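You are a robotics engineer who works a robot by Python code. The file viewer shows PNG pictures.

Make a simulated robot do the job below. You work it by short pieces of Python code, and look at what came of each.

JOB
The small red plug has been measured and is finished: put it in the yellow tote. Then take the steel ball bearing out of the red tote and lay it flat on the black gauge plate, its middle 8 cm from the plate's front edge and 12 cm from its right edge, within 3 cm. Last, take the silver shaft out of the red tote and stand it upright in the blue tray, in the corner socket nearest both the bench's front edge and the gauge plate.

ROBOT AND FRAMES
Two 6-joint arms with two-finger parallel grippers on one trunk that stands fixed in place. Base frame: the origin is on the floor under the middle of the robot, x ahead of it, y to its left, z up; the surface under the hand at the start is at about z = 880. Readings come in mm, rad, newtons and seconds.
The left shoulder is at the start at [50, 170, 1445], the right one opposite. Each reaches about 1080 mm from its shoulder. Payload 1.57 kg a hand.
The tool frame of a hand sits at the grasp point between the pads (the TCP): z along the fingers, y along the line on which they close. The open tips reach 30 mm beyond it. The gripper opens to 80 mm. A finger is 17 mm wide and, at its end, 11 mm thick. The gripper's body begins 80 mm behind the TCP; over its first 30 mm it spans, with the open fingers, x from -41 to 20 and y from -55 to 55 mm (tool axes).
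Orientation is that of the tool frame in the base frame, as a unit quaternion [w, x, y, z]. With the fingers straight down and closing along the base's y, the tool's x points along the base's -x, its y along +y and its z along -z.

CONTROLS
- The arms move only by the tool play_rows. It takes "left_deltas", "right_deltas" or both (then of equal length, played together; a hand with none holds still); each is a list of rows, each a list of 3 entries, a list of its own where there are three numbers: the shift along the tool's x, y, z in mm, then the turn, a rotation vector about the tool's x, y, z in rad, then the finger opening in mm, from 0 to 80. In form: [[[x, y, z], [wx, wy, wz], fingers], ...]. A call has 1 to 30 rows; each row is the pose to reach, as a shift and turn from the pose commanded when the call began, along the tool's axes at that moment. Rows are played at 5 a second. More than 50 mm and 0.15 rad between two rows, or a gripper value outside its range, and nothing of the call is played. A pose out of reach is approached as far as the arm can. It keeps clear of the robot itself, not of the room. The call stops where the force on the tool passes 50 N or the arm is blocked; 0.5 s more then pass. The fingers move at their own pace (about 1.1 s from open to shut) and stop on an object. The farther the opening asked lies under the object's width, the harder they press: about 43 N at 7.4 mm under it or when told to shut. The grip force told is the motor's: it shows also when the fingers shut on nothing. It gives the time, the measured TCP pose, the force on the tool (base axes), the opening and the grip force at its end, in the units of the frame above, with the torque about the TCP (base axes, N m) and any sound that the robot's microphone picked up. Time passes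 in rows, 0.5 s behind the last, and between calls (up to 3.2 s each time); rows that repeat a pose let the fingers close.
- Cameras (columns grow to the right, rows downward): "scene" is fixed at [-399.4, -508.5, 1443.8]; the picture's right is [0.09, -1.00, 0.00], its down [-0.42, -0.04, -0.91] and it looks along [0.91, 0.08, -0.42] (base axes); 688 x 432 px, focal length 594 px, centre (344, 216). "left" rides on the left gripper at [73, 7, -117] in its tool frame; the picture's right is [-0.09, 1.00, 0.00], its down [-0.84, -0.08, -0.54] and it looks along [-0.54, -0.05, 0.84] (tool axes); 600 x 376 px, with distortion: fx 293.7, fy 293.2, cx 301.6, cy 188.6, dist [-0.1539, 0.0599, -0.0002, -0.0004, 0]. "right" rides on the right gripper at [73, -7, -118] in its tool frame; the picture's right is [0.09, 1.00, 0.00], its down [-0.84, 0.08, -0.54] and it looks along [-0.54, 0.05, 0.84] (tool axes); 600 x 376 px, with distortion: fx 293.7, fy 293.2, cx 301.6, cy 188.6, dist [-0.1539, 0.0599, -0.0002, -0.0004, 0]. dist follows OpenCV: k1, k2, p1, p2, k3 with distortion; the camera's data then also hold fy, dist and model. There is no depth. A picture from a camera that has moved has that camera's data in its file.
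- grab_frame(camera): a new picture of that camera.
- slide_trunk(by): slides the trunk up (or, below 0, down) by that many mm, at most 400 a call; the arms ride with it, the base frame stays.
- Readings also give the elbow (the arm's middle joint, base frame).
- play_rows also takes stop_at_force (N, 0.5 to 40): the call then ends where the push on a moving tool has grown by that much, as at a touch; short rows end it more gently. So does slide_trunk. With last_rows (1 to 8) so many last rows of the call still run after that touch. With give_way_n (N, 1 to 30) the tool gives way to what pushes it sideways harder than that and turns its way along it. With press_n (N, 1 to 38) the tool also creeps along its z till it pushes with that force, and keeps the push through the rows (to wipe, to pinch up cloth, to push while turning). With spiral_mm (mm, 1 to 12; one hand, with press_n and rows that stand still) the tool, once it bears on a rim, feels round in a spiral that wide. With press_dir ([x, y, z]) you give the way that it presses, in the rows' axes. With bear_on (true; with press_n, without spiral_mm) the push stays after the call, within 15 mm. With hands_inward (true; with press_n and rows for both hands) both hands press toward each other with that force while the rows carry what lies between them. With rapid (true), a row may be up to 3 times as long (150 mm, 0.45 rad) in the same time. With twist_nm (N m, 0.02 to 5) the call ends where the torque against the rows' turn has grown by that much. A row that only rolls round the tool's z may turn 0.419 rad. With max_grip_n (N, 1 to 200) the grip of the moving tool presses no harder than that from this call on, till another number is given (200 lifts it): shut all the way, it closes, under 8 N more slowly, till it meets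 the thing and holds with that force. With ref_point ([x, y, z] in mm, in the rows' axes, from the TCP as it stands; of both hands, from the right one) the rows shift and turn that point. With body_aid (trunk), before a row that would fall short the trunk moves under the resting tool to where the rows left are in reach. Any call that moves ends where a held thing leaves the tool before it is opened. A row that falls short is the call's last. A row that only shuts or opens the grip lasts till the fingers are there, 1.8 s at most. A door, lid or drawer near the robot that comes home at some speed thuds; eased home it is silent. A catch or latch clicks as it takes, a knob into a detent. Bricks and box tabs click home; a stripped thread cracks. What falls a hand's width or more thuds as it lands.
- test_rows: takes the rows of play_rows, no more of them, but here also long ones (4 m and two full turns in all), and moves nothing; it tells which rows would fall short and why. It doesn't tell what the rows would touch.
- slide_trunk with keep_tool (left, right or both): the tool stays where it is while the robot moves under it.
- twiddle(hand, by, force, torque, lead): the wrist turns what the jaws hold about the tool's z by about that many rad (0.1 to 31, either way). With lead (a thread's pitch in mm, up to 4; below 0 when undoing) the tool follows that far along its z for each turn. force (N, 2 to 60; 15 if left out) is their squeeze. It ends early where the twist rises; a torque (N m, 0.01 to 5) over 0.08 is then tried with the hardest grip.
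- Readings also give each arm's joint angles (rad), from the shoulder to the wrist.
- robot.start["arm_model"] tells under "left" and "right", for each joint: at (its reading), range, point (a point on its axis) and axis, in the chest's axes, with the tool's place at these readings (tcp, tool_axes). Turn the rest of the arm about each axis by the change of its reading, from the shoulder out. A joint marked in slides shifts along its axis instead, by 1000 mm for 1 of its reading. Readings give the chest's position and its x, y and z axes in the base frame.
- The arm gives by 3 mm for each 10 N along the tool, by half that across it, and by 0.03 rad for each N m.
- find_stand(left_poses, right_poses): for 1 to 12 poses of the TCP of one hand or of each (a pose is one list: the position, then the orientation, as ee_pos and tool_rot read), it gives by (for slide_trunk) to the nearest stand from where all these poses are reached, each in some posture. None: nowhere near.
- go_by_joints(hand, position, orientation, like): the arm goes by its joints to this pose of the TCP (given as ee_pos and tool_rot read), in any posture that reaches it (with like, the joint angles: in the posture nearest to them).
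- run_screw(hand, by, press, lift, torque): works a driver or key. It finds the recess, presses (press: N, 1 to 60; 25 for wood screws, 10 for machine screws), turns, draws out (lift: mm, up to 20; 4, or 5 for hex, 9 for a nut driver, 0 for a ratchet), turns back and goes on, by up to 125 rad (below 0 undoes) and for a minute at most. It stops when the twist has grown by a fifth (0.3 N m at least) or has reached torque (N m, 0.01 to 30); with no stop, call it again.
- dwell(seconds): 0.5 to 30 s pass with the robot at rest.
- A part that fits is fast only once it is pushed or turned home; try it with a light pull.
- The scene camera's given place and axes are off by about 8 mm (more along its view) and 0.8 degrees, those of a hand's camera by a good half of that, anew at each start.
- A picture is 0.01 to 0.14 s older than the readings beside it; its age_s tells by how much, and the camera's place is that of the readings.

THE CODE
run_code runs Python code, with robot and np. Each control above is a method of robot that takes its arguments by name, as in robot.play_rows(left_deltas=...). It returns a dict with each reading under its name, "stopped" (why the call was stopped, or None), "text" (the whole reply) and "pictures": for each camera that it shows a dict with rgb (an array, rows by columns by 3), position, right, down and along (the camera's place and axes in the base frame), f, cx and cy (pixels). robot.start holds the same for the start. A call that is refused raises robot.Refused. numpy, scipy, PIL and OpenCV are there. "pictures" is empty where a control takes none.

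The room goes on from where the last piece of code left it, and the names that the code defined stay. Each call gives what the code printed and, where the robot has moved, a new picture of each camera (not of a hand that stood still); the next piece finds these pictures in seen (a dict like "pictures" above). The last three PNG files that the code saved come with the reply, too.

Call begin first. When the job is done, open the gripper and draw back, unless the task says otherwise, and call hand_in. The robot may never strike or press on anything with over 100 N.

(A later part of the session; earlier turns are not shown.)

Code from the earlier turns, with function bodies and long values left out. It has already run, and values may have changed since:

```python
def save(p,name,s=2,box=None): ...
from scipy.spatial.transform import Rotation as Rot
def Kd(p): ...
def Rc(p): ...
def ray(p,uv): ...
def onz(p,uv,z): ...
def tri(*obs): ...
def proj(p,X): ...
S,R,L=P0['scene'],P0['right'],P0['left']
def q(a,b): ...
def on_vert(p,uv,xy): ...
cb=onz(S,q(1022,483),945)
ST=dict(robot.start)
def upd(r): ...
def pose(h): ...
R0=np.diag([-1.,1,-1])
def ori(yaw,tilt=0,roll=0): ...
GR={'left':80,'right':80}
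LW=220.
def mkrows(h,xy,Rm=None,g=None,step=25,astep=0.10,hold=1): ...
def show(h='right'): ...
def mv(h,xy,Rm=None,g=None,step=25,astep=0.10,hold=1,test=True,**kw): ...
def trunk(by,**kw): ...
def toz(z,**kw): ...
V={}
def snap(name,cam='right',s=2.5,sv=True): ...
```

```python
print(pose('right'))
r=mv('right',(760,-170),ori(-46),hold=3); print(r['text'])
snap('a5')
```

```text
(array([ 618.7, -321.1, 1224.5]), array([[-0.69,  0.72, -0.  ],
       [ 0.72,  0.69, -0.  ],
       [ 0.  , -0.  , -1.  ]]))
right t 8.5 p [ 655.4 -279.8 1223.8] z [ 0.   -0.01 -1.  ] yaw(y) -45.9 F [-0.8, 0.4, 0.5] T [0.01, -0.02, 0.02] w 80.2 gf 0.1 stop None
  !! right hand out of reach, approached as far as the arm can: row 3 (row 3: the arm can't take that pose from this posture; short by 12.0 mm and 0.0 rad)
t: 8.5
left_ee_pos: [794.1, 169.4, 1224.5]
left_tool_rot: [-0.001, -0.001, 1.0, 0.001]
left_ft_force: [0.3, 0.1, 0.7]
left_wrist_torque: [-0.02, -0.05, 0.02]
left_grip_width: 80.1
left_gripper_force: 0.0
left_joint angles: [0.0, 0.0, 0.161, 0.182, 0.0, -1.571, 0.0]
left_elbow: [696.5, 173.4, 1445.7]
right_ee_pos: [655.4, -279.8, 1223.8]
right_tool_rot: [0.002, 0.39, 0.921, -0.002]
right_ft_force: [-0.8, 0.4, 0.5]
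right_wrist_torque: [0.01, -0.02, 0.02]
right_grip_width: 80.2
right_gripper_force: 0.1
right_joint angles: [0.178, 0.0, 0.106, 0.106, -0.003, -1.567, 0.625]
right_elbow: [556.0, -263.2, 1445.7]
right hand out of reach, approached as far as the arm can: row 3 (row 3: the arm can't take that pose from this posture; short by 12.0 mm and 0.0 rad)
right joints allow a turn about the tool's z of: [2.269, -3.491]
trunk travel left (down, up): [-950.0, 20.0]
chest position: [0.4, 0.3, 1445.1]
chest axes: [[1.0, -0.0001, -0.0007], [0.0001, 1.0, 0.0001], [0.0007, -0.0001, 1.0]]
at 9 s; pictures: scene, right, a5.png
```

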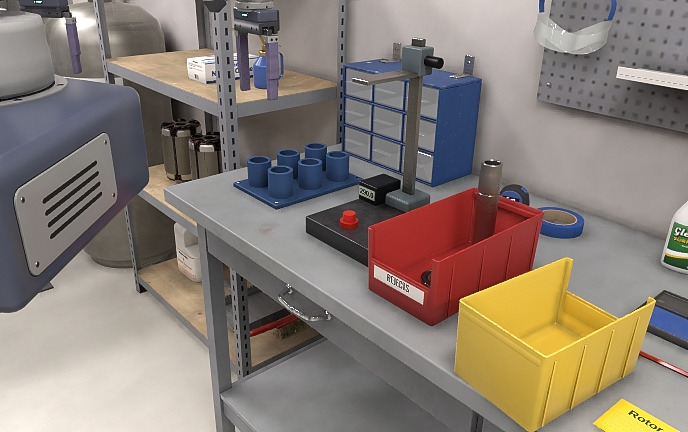

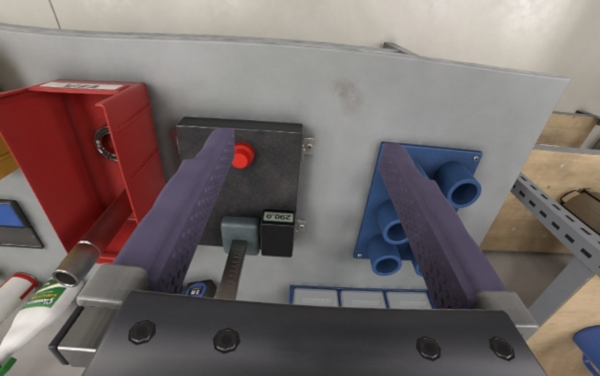

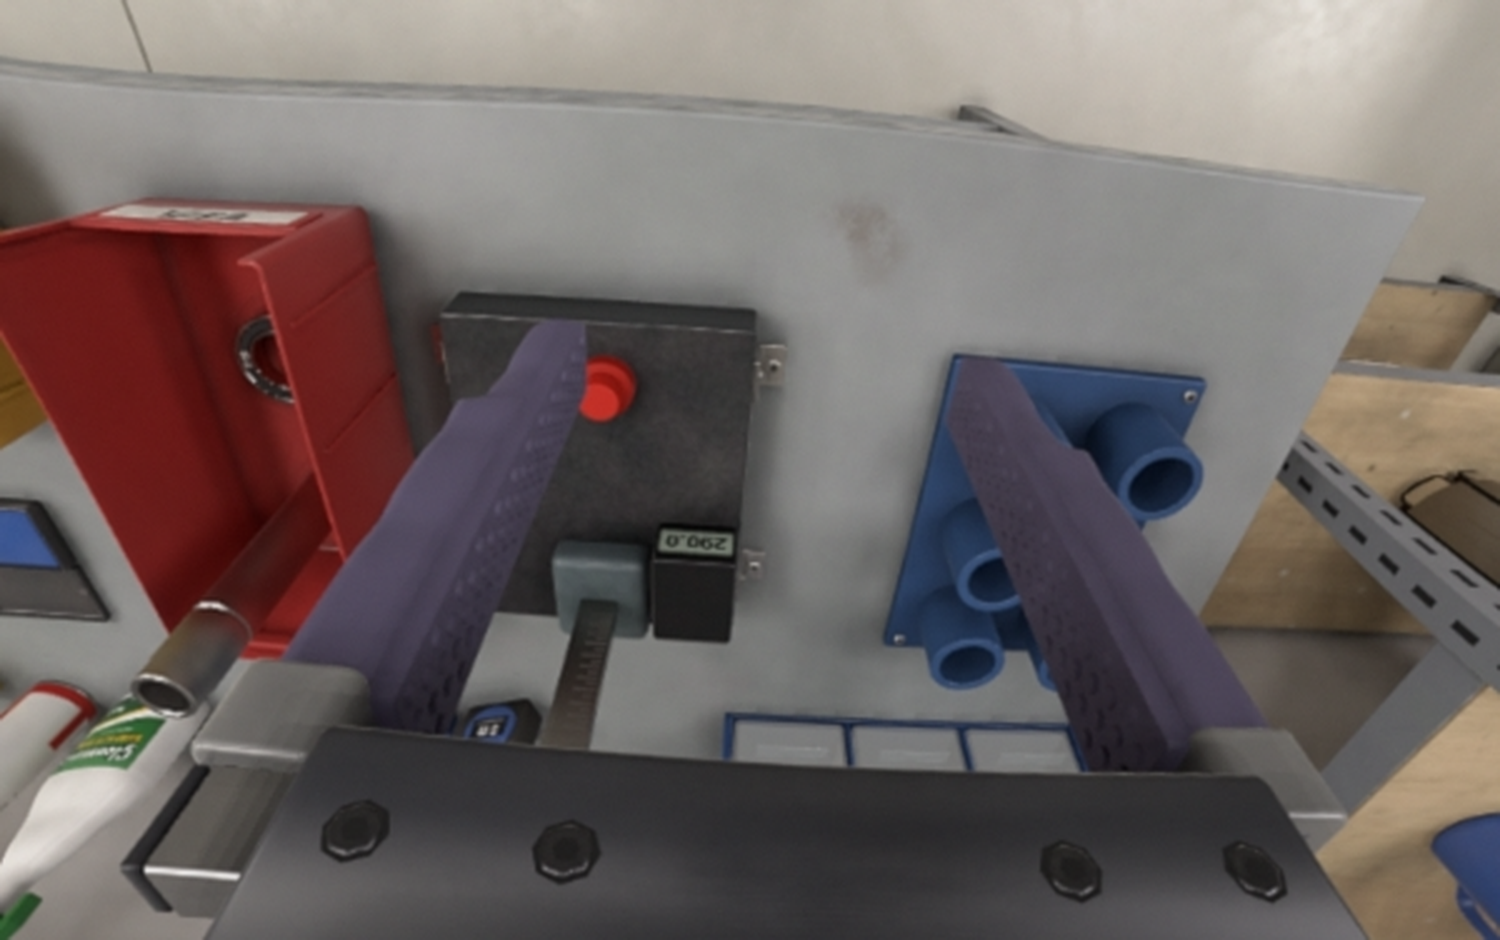

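```python
TZ=0.0   # trunk offset
CMD={}
def quat(Rm):
    x,y,z,w=Rot.from_matrix(Rm).as_quat(); return [float(w),float(x),float(y),float(z)]
def zof(Rm): return 1445+TZ+LW*Rm[2,2]
def gbj(h,xy,Rm,**kw):
    p=[float(xy[0]),float(xy[1]),float(zof(Rm))]
    r=upd(robot.go_by_joints(hand=h,position=p,orientation=quat(Rm),**kw)); CMD[h]=(np.array(p),Rm.copy()); show(h); return r
def mkrows(h,xy,Rm=None,g=None,step=25,astep=0.10,hold=1):
    p,Ra=CMD[h]
    if Rm is None: Rm=Ra
    if g is None: g=GR[h]
    wz=p[2]-LW*Ra[2,2]
    xy=np.array(xy[:2],float)
    rv=Rot.from_matrix(Ra.T@Rm).as_rotvec()
    n=int(max(1,np.ceil(np.linalg.norm(xy-p[:2])/step),np.ceil(np.linalg.norm(rv)/astep)))
    n=min(n,30-hold)
    rows=[]
    for i in range(1,n+1):
        s=i/n; Ri=Ra@Rot.from_rotvec(rv*s).as_matrix()
        pi=np.r_[p[:2]+(xy-p[:2])*s, wz+LW*Ri[2,2]]
        rows.append([(Ra.T@(pi-p)).tolist(),(rv*s).tolist(),float(g)])
    return rows+[rows[-1]]*hold,(pi,Ri)
def mv(h,xy=None,Rm=None,g=None,step=25,astep=0.10,hold=1,test=True,**kw):
    if xy is None: xy=CMD[h][0]
    rows,end=mkrows(h,xy,Rm,g,step,astep,hold)
    if test:
        t=robot.test_rows(**{h+'_deltas':rows})['text']
        if 'every row' not in t: print('TEST:',t); raise RuntimeError('not reachable')
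    if g is not None: GR[h]=g
    r=upd(robot.play_rows(**{h+'_deltas':rows},**kw)); show(h)
    if r['stopped'] or 'out of reach' in r['text']:
        CMD[h]=pose(h); raise RuntimeError('move ended early: '+str(r['stopped']))
    CMD[h]=end
    return r
def trunk(by,**kw):
    global TZ
    t0=ST['trunk travel left (down, up)'][1]
    r=upd(robot.slide_trunk(by=float(by),**kw))
    d=by if not r['stopped'] else t0-ST['trunk travel left (down, up)'][1]
    TZ+=d
    for h in CMD: CMD[h]=(CMD[h][0]+[0,0,d],CMD[h][1])
    show('right'); print('  TZ',TZ,ST['trunk travel left (down, up)'],'chest',ST['chest position']); return r
def toz(z,**kw): return trunk(z-CMD['right'][0][2],**kw)
r=gbj('right',(680,-255),ori(-46)); print(ST['right_joint angles'])
mv('right',(790,-150),hold=3); print(ST['right_joint angles']); snap('a6')
```

```text
right t 9.4 p [ 680.9 -252.8 1224.4] z [ 0. -0. -1.] yaw(y) -45.9 F [-0.9, 0.5, -0.4] T [0.02, 0.0, 0.03] w 80.2 gf 0.0 stop None
[0.131, 0.0, 0.117, 0.117, -0.003, -1.567, 0.672]
right t 11.5 p [ 790.6 -150.  1224.3] z [ 0. -0. -1.] yaw(y) -45.9 F [-0.8, 0.3, 0.4] T [-0.01, -0.01, 0.0] w 80.2 gf 0.1 stop None
[-0.028, 0.0, 0.169, 0.169, -0.003, -1.567, 0.831]
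at 12 s; pictures: scene, right, a6.png
```

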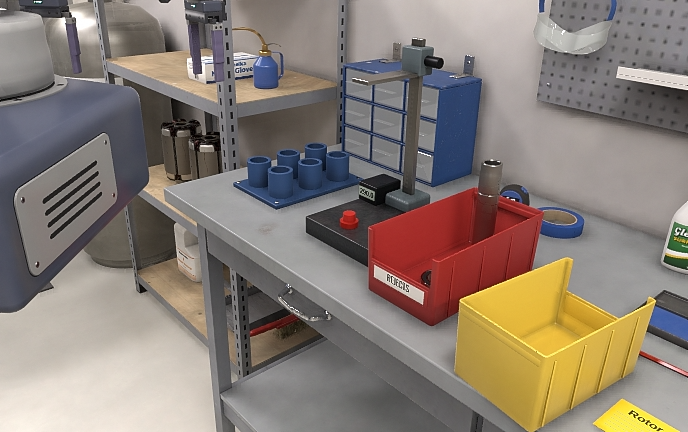

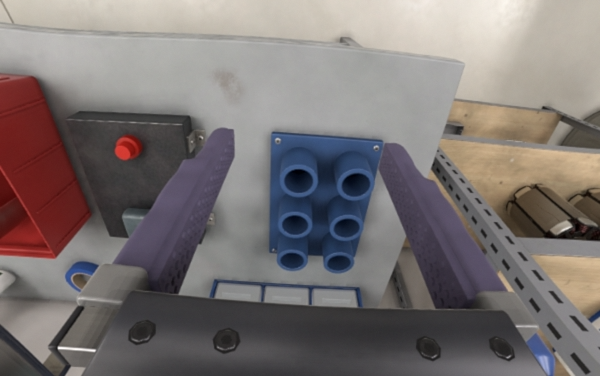

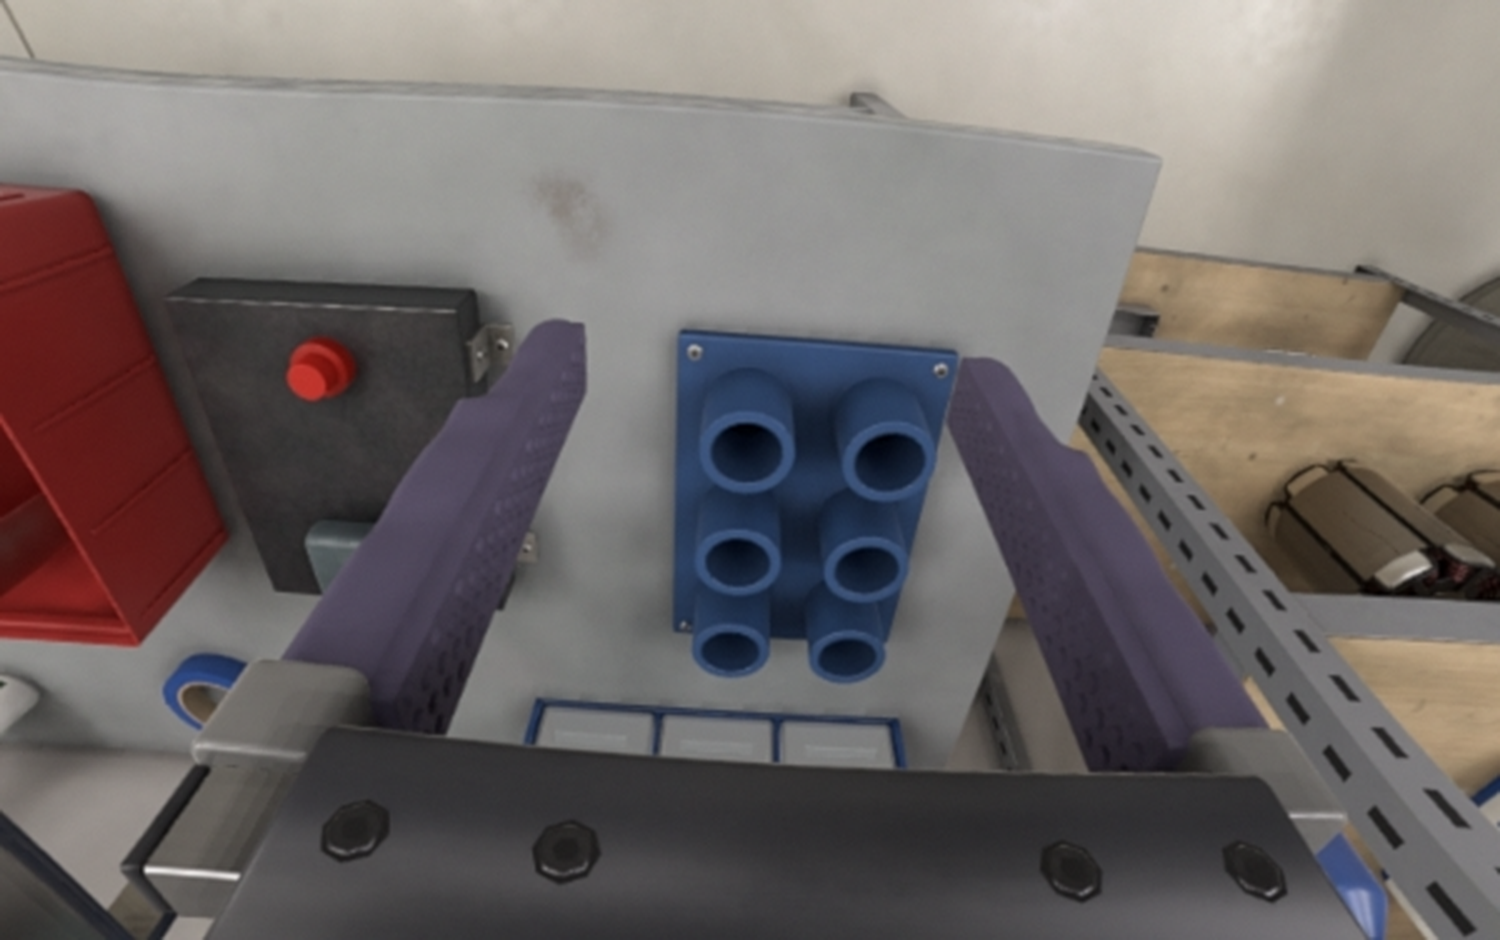

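```python
mv('right',(830,-220),ori(0),hold=3); snap('a7')
mv('right',(860,-190),ori(-100),hold=3); snap('a8')
trunk(-110)
mv('right',(860,-200),ori(-46),hold=3); snap('a9')
```

```text
right t 14.0 p [ 830.  -221.  1224.4] z [ 0.  0. -1.] yaw(y) -0.1 F [0.0, 0.3, 0.2] T [-0.03, 0.0, 0.02] w 80.2 gf 0.0 stop None
right t 18.3 p [ 860.7 -188.8 1224.2] z [-0.  0. -1.] yaw(y) -100.1 F [-0.3, -0.5, 0.4] T [-0.01, 0.03, 0.01] w 80.2 gf 0.0 stop None
right t 20.1 p [ 860.  -190.4 1113.8] z [ 0.  0. -1.] yaw(y) -100.0 F [0.2, 1.0, 0.5] T [0.0, 0.01, 0.01] w 80.2 gf 0.1 stop None
  TZ -110.0 [-840.0, 130.0] chest [1.4, -0.1, 1334.9]
right t 22.8 p [ 860.6 -200.6 1115. ] z [-0.  0. -1.] yaw(y) -46.1 F [0.1, 1.2, -0.7] T [-0.01, -0.02, -0.03] w 80.2 gf 0.1 stop None
at 23 s; pictures: scene, right, left, a7.png, a8.png, a9.png
```

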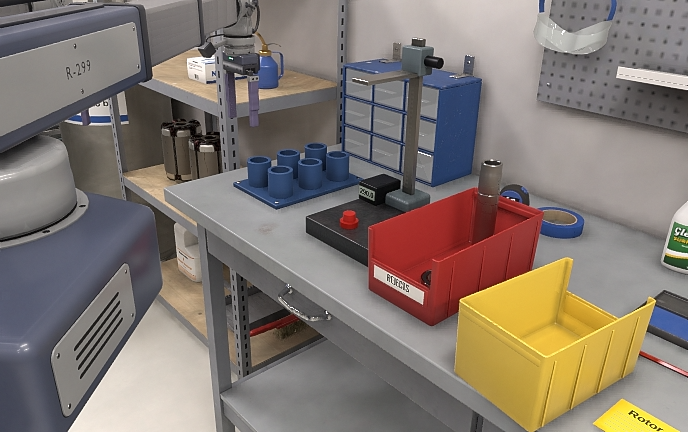

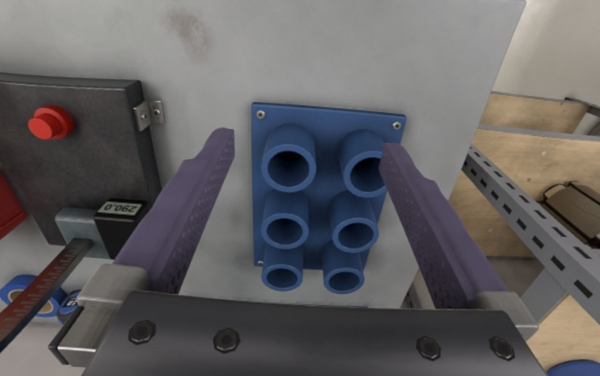

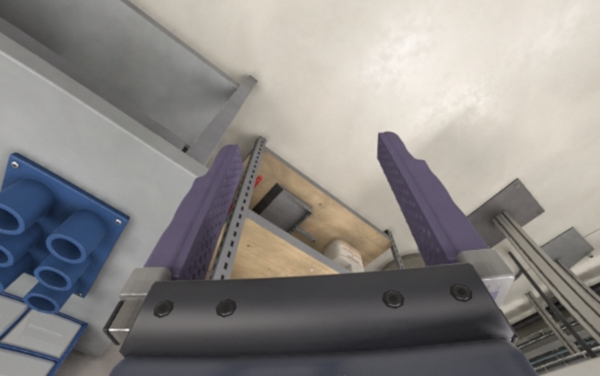

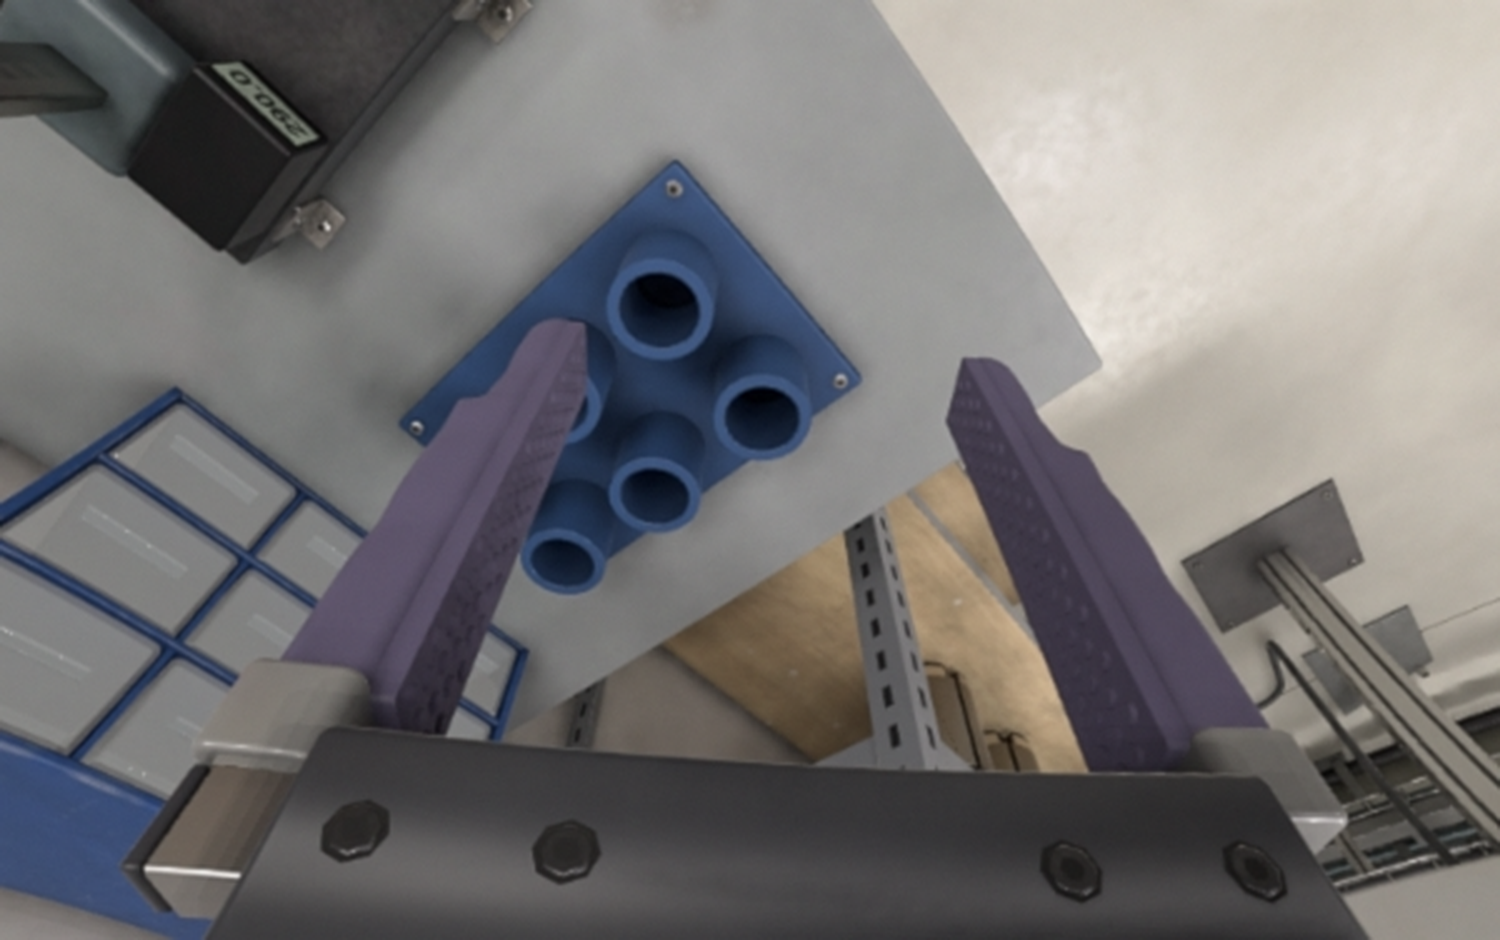

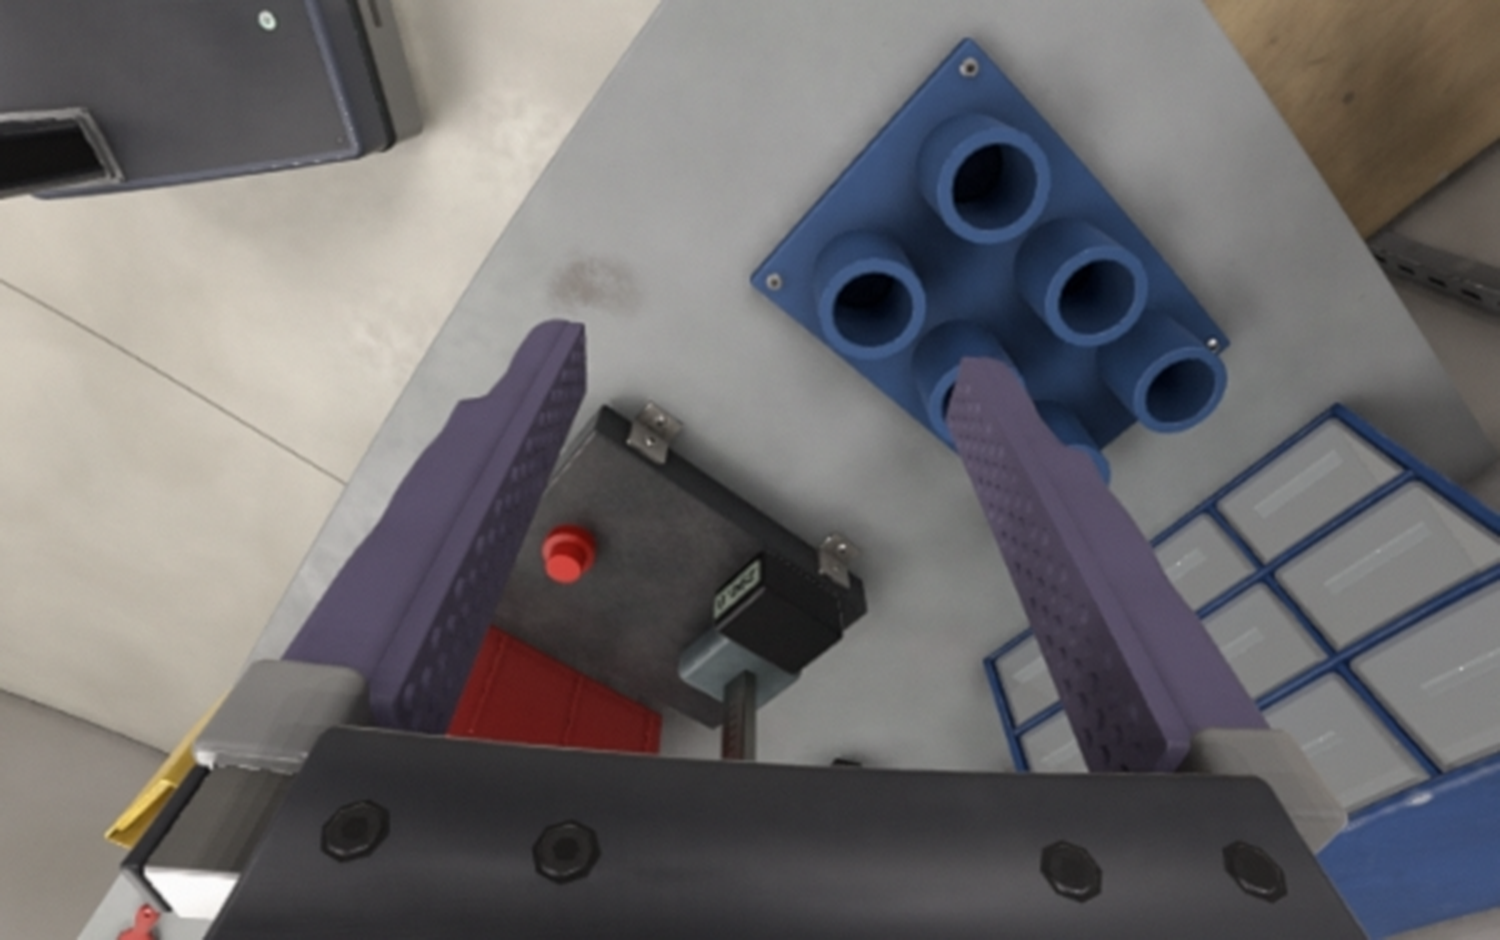

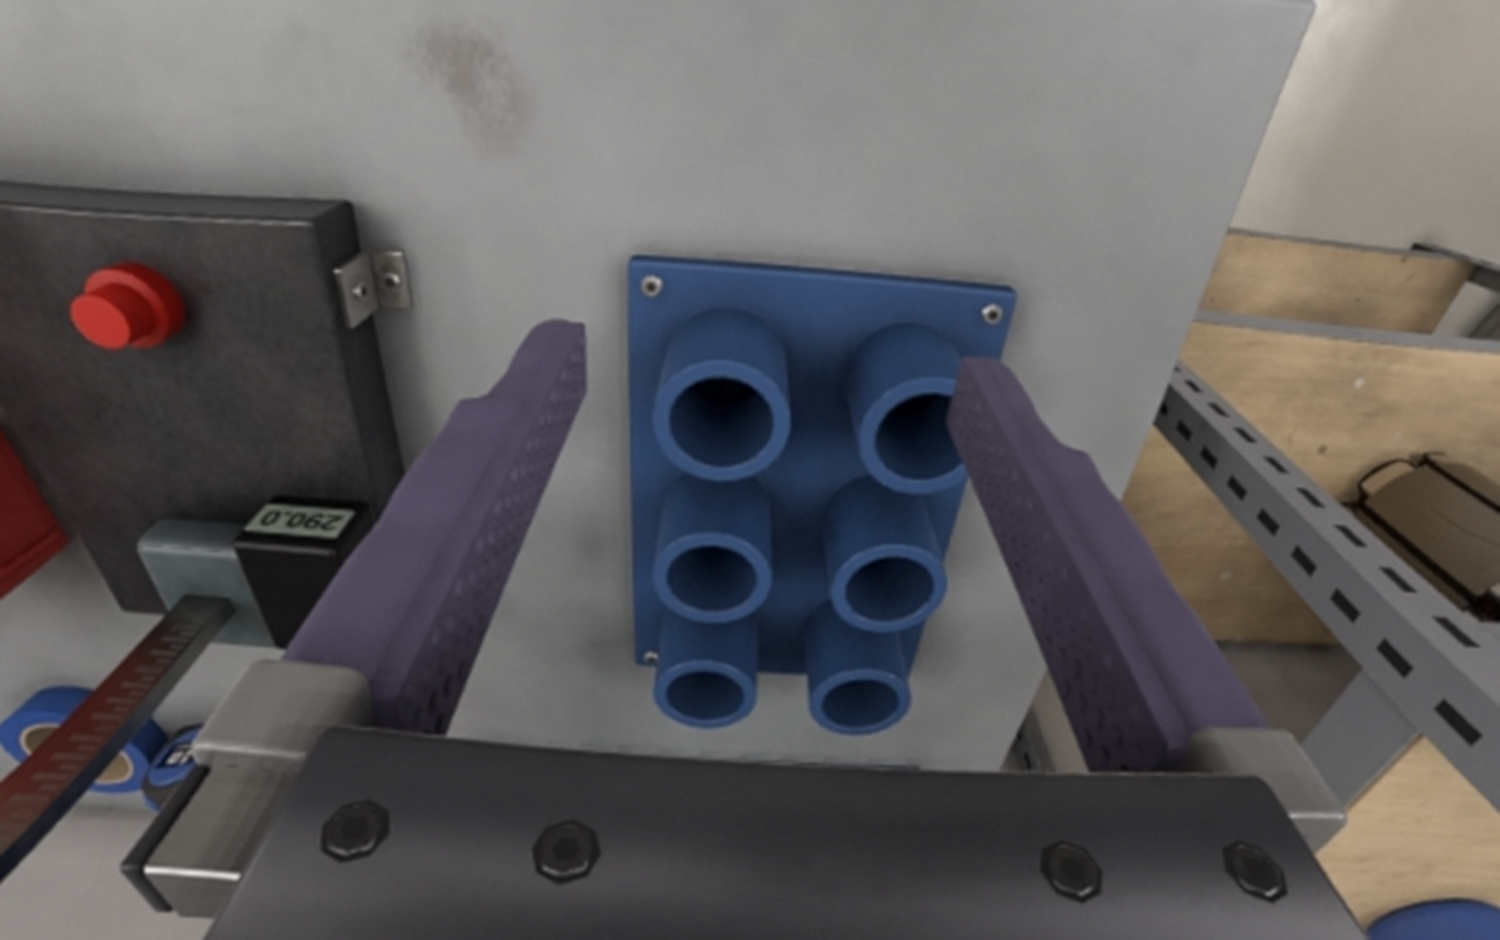

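```python
from scipy.optimize import least_squares
OBS={
'sFR':dict(a2=(1265,380),a3=(1065,386),a4=(1049,384),a6=(695,352),a7=(674,188),a8=(774,282),a9=(651,286)),
'sFL':dict(a2=(1462,398),a3=(1276,406),a4=(1261,404),a5=(1190,397),a6=(940,370),a7=(840,381),a8=(969,67),a9=(992,314)),
'sBR':dict(a1=(1313,581),a3=(976,645),a4=(963,643),a5=(899,639),a7=(417,428)),
'sock1':dict(a2=(1340,474),a6=(747,451),a7=(660,309),a8=(872,309),a9=(722,421)),
'sock2':dict(a2=(1455,481),a3=(1253,488),a4=(1238,487),a5=(1159,481),a6=(888,460),a7=(762,416),a8=(994,190)),
'plug':dict(a1=(1215,316),a3=(712,411),a4=(691,409),a5=(600,402),a6=(307,381),a8=(564,567),a9=(100,321)),
'shaft':dict(a0=(629,581),a1=(810,637),a2=(530,712),a5=(163,693)),
'bear':dict(a0=(811,276),a1=(814,264)),
'pFL':dict(a1=(1346,252),a2=(1101,336),a3=(864,340),a4=(845,339),a5=(754,331),a6=(459,311),a9=(315,224)),
'pFR':dict(a2=(791,307),a5=(443,315),a6=(167,298)),
'pBR':dict(a1=(955,555),a2=(761,616),a3=(574,619),a4=(557,617),a6=(275,590),a9=(122,610)),
'brk':dict(a3=(874,374),a4=(856,372),a5=(773,366),a6=(502,344),a7=(505,13),a8=(657,419),a9=(392,281)),
'rFL':dict(a0=(1088,332),a1=(1036,119)),
'rFR':dict(a1=(673,88),a2=(371,236),a3=(95,257),a4=(70,254)),
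'rBL':dict(a0=(665,607),a1=(914,614),a2=(686,680),a6=(137,643)),
'bench':dict(a5=(1423,198),a6=(1160,160),a7=(1101,365),a9=(1313,5)),
'yBL':dict(a0=(440,110),a1=(445,414),a2=(238,505),a3=(22,505)),
}
p=V['a1'];Rtc0=p['tR'].T@Rc(p);ttc0=p['tR'].T@(p['position']-p['tp']);print(Rtc0,ttc0)
CAL=np.zeros(6)
def cam(p,c=None,e=np.zeros(6)):
    if isinstance(p,str): p=V[p]
    if c is None: c=CAL
    Rm=Rc(p); u,_,vt=np.linalg.svd(Rm); Rm=u@vt
    pos=p['position']+Rm@c[:3]; Rm=Rm@Rot.from_rotvec(c[3:]).as_matrix()
    E=Rot.from_rotvec(e[3:]).as_matrix()
    pos=p['tp']+e[:3]+E@(pos-p['tp']); Rm=E@Rm
    d=dict(p); d.update(position=pos,right=Rm[:,0],down=Rm[:,1],along=Rm[:,2]); return d
def BA(OBS,extra=None):
    global CAL,EV,PT
    names=list(OBS); views=sorted({v for o in OBS.values() for v in o})
    X0=np.array([tri(*[(cam(v),q(*uv)) for v,uv in OBS[n].items()])[0] for n in names])
    def res(x):
        c=x[:6];E=x[6:6+6*len(views)].reshape(-1,6);X=x[6+6*len(views):].reshape(-1,3)
        C={v:cam(v,c,E[i]) for i,v in enumerate(views)}
        out=[c[:3]/4,c[3:]/0.008,(E[:,:3]/0.6).ravel(),(E[:,3:]/0.002).ravel()]
        for v in views:
            idx=[j for j,n in enumerate(names) if v in OBS[n]]
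            out.append(((proj(C[v],X[idx])-np.array([q(*OBS[names[j]][v]) for j in idx]))/0.5).ravel())
        if extra: out.append(extra(c))
        return np.concatenate(out)
    s=least_squares(res,np.r_[CAL,np.zeros(6*len(views)),X0.ravel()],loss='soft_l1',x_scale='jac')
    CAL=s.x[:6];EV=dict(zip(views,s.x[6:6+6*len(views)].reshape(-1,6)));PT=dict(zip(names,s.x[6+6*len(views):].reshape(-1,3)))
    cov=np.linalg.inv(s.jac.T@s.jac);sd=np.sqrt(np.diag(cov))
    print('cal',CAL[:3],np.degrees(CAL[3:]),'sd',sd[:3],np.degrees(sd[3:6]),'rms',np.sqrt(np.mean(s.fun**2)))
    for j,n in enumerate(names): print(n,PT[n].round(1),sd[6+6*len(views)+3*j:][:3].round(1),[round(float(np.linalg.norm(proj(cam(v,CAL,EV[v]),PT[n])[0]-q(*uv))),1) for v,uv in OBS[n].items()])
BA(OBS)
p=V['a1']
for t in ([8.5,-40,30],[-8.5,-40,30],[8.5,40,30],[-8.5,40,30]):
    X=p['tp']+p['tR']@np.array(t); print(t,(proj(cam(p),X)+.3)*2.5,(proj(p,X)+.3)*2.5)
```

```text
[[ 0.09 -0.84 -0.54]
 [ 1.    0.07  0.05]
 [-0.   -0.54  0.84]] [  74.4    -7.62 -117.57]
cal [-2.73  2.79  1.55] [-0.71 -0.29 -0.24] sd [1.17 2.93 3.96] [0.21 0.13 0.11] rms 0.6397217936353868
sFR [ 860.6 -270.1  894.1] [0.9 0.9 4.9] [0.3, 0.1, 0.2, 0.2, 0.2, 0.3, 0.0]
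sFL [ 978.4 -152.5  893.7] [1.3 1.  5.2] [0.3, 0.3, 0.2, 0.4, 0.1, 0.2, 0.3, 0.0]
sBR [1043.2 -452.   892.6] [2.  1.3 5.3] [0.1, 0.0, 0.5, 0.2, 0.2]
sock1 [ 914.3 -269.5  954.1] [0.9 0.9 4.9] [0.3, 0.1, 0.1, 0.1, 0.2]
sock2 [ 976.6 -205.8  955. ] [1.4 1.  5.1] [0.4, 1.2, 0.9, 0.8, 0.1, 0.5, 1.8]
plug [ 697.4 -447.4  948.8] [0.9 1.  4.8] [0.4, 0.5, 0.5, 0.4, 0.3, 0.4, 0.6]
shaft [ 620.4 -705.5 1094.6] [1.2 1.1 4.9] [0.3, 0.3, 0.4, 0.3]
bear [ 537.3 -622.   896.1] [1.9 1.1 7.2] [0.1, 0.1]
pFL [ 735.  -354.7  916.2] [0.9 0.9 4.8] [0.2, 0.3, 0.6, 0.1, 0.6, 0.7, 0.3]
pFR [ 595.  -496.   915.1] [1.2 1.4 5. ] [0.9, 1.0, 0.3]
pBR [ 775.8 -675.3  919.3] [1.2 1.3 5. ] [0.2, 0.3, 0.6, 0.4, 0.1, 0.1]
brk [ 772.  -369.6  884.4] [0.9 1.1 5. ] [0.1, 0.2, 0.4, 0.3, 0.3, 1.3, 0.4]
rFL [ 515.7 -489.8 1004. ] [1.5 1.6 6.1] [0.3, 0.3]
rFR [ 406.1 -602.  1004.9] [1.1 1.2 4.9] [0.2, 0.6, 0.1, 0.4]
rBL [ 723.  -696.5 1006.9] [1.3 1.2 5. ] [0.9, 0.5, 0.4, 0.1]
bench [954.3  35.2 877. ] [1.9 2.  5.9] [0.1, 0.2, 0.1, 0.1]
yBL [ 439.2 -801.5 1009.3] [1.2 1.5 5.2] [0.2, 0.5, 0.4, 0.7]
[8.5, -40, 30] [[591.65 323.06]] [[576.67 346.98]]
[-8.5, -40, 30] [[593.28 392.77]] [[579.07 415.25]]
[8.5, 40, 30] [[955.89 355.24]] [[937.64 376.87]]
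[-8.5, 40, 30] [[939.01 421.56]] [[921.91 442.  ]]
at 23 s; pictures: none, as the robot has not moved
```

```python
SO=dict(sFR=(692,507),sFL=(598,458),sock1=(701,425),sock2=(647,400),plug=(873,533),shaft=(1228,408),pFL=(766,541),rFL=(925,568),rFR=(1087,655),rBL=(1188,470),bench=(412,470),yBL=(1424,647))
def scam(c,p=S):
    Rm=Rc(p); u,_,vt=np.linalg.svd(Rm); Rm=u@vt
    pos=p['position']+Rm@c[:3]; Rm=Rm@Rot.from_rotvec(c[3:]).as_matrix()
    d=dict(p); d.update(position=pos,right=Rm[:,0],down=Rm[:,1],along=Rm[:,2]); return d
s=least_squares(lambda c:np.r_[c[:3]/10,c[3:]/0.015,(proj(scam(c),np.array([PT[n] for n in SO]))-np.array([q(*v) for v in SO.values()])).ravel()],np.zeros(6),loss='soft_l1',x_scale='jac')
SC=scam(s.x);print(s.x[:3],np.degrees(s.x[3:]),s.fun[6:].round(1))
O=PT['pFR'][:2].copy(); U=PT['pFL'][:2]-O; U/=np.linalg.norm(U); W=np.array([U[1],-U[0]])
YAW=np.degrees(np.arctan2(W[1],W[0]));print('yaw',YAW)
def B(u,w): return O+u*U+w*W
def uw(X): return np.r_[(np.array(X[:2])-O)@U,(np.array(X[:2])-O)@W,X[2:]].round(1)
for n in PT: print(n,uw(PT[n]))
def onu(p,uv,u):
    o,v=ray(p,uv); t=(u-(o[:2]-O)@U)/(v[:2]@U); return o+t*v
def z6(a,b): return (290+a/6-.42,20+b/6-.42)
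for u in (80,85,90): print('blade right corner',u,uw(onu(SC,z6(468,392),u)),'left',uw(onu(SC,z6(373,370),200-u)))
print('col',uw(onz(cam('a3'),q(693,608),945)))
mv('right',B(107,-70),ori(YAW),hold=3); snap('b1'); snap('s1','scene')
```

```text
[3.2  3.82 4.53] [ 0.25  1.13 -0.84] [ 0.6 -0.4  0.4 -1.2  0.1  0.2  0.6  0.1 -0.2 -0.   1.7  0.1 -0.3  1.4
 -2.8  0.9  3.2  0.3 -0.1 -0.2 -0.8  0.1 -3.1 -2. ]
yaw -44.73910517434361
sFR [347.4  29.7 894.1]
sFL [513.8  30.5 893.7]
sBR [346.7 287.4 892.6]
sock1 [385.6  67.4 954.1]
sock2 [474.7  66.7 955. ]
plug [106.5  38.5 948.8]
shaft [-131.   165.5 1094.6]
bear [-130.2   47.7  896.1]
pFL [198.9   0.  916.2]
pFR [  0.    0.  915.1]
pBR [ -0.1 254.6 919.3]
brk [214.3  36.8 884.4]
rFL [ -51.5  -60.7 1004. ]
rFR [-208.3  -59.6 1004.9]
rBL [ -52.4  232.1 1006.9]
bench [ 630.2 -118.7  877. ]
yBL [-326.8  104.4 1009.3]
blade right corner 80 [  80.    52.5 1210.1] left [ 120.    49.3 1210.4]
blade right corner 85 [  85.    57.2 1208.7] left [ 115.    44.8 1211.7]
blade right corner 90 [  90.    61.9 1207.2] left [ 110.    40.3 1213.1]
col [100.5 206.7 945. ]
right t 25.9 p [ 621.8 -370.5 1114.7] z [ 0. -0. -1.] yaw(y) -44.9 F [0.4, -0.1, 0.9] T [0.01, 0.0, -0.01] w 80.2 gf 0.1 stop None
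at 26 s; pictures: scene, right, b1.png, s1.png
```

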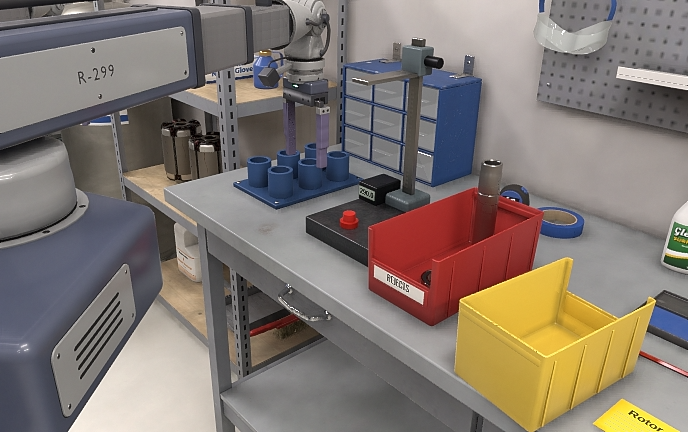

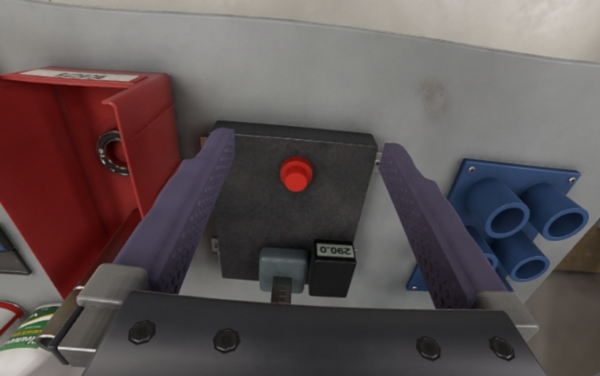

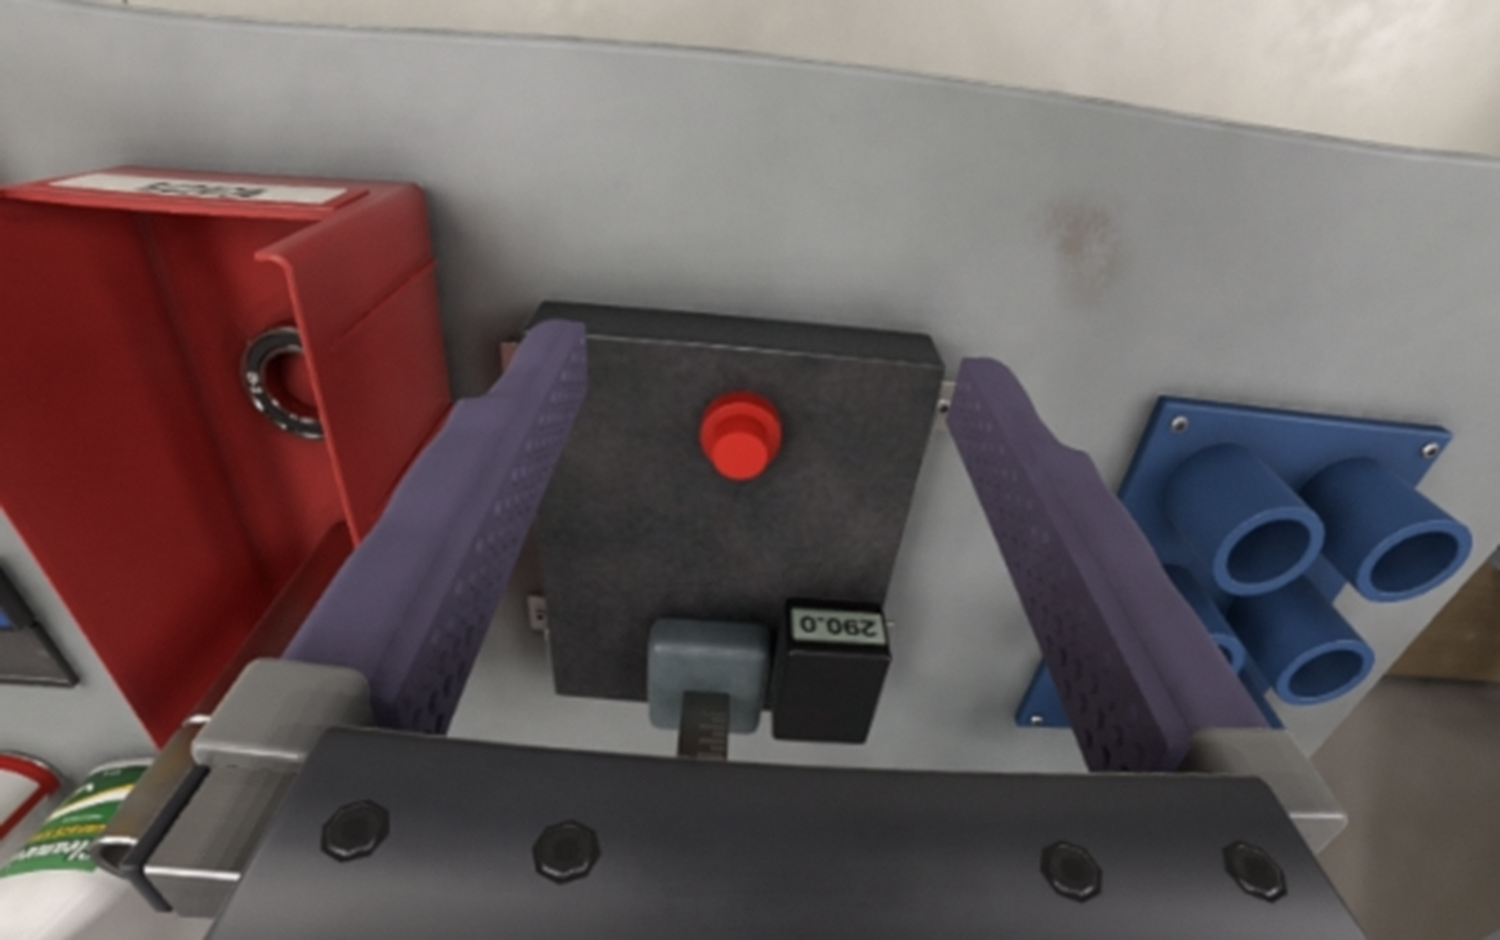

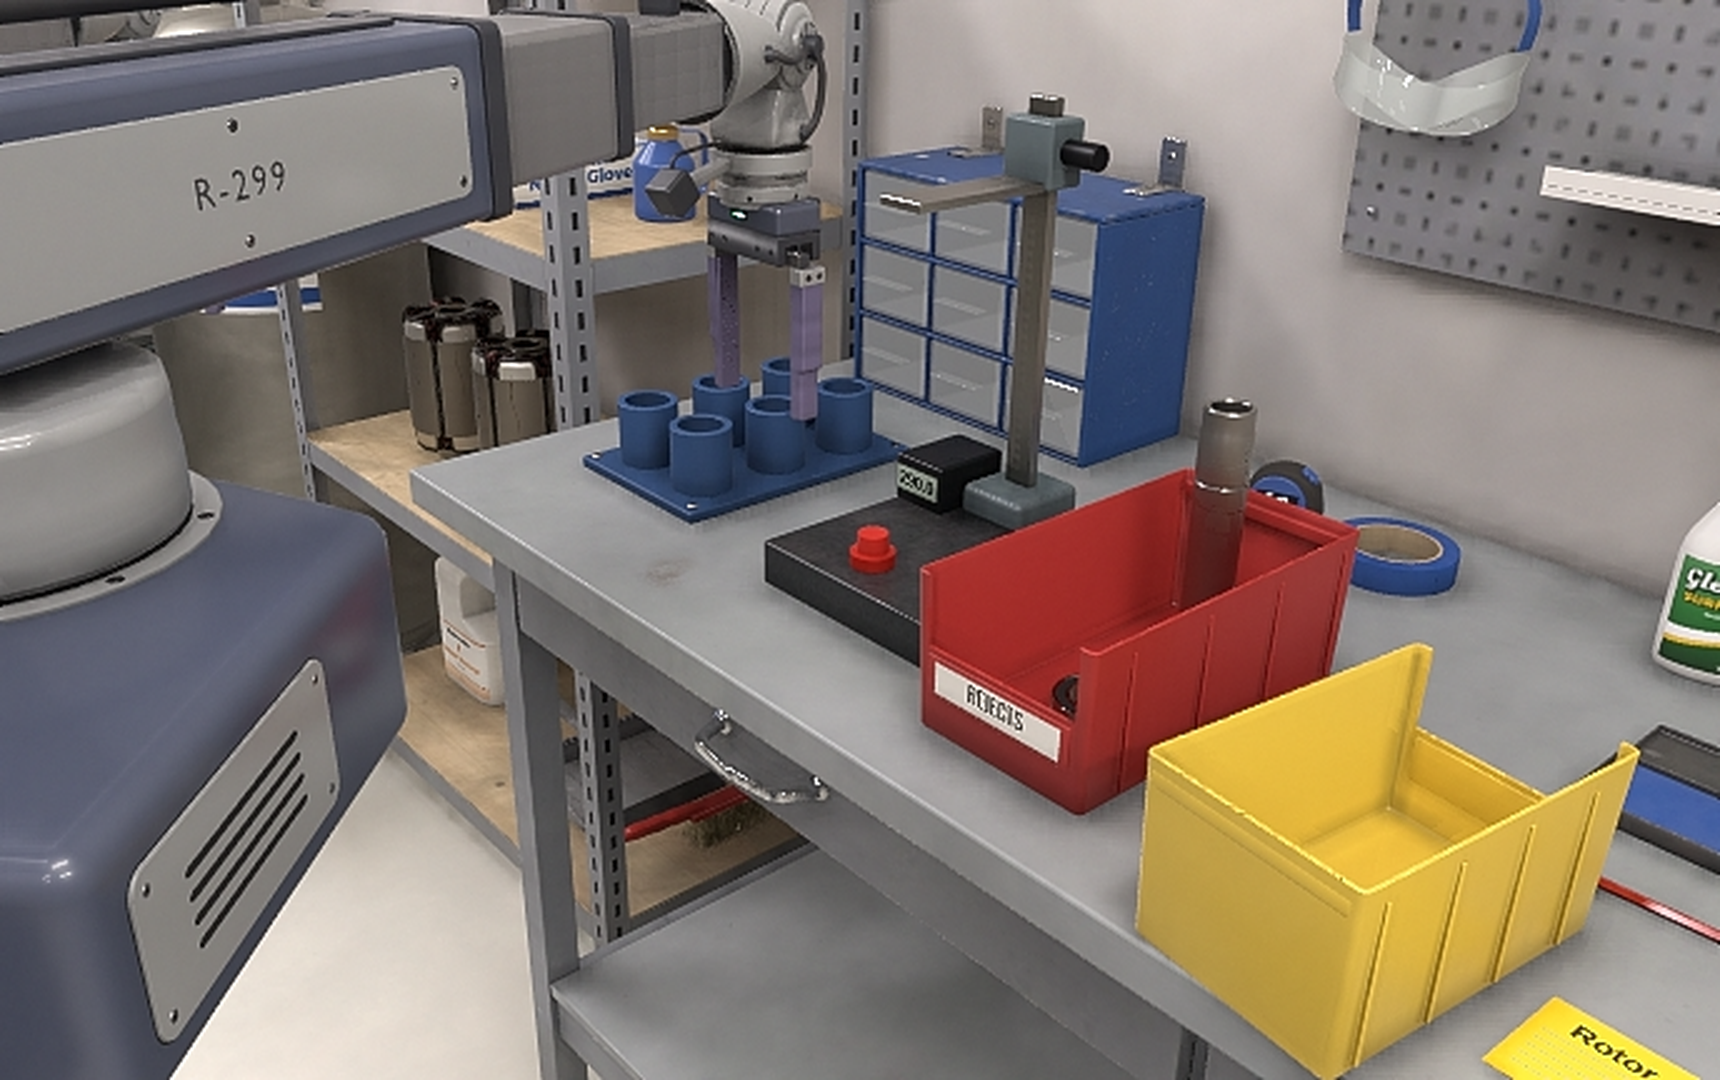

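```python
mv('right',B(106.5,-50),ori(YAW,20),hold=2)
toz(1010)
mv('right',B(106.5,10),hold=3); snap('b2'); snap('s2','scene')
```

```text
right t 27.5 p [ 634.8 -383.2 1128.3] z [ 0.24 -0.24 -0.94] yaw(y) -44.9 F [0.1, -0.6, 0.3] T [0.03, 0.01, 0.01] w 80.2 gf 0.0 stop None
right t 29.4 p [ 634.  -384.9 1010.4] z [ 0.24 -0.24 -0.94] yaw(y) -44.9 F [-0.1, -0.3, 0.4] T [-0.02, -0.01, -0.01] w 80.2 gf 0.0 stop None
  TZ -228.26762342710026 [-722.0, 248.0] chest [-0.1, -0.8, 1218.2]
right t 30.7 p [ 676.1 -425.2 1010. ] z [ 0.24 -0.24 -0.94] yaw(y) -44.9 F [-0.4, 0.7, 0.2] T [-0.02, 0.04, 0.02] w 80.2 gf 0.1 stop None
at 31 s; pictures: scene, right, left, b2.png, s2.png
```

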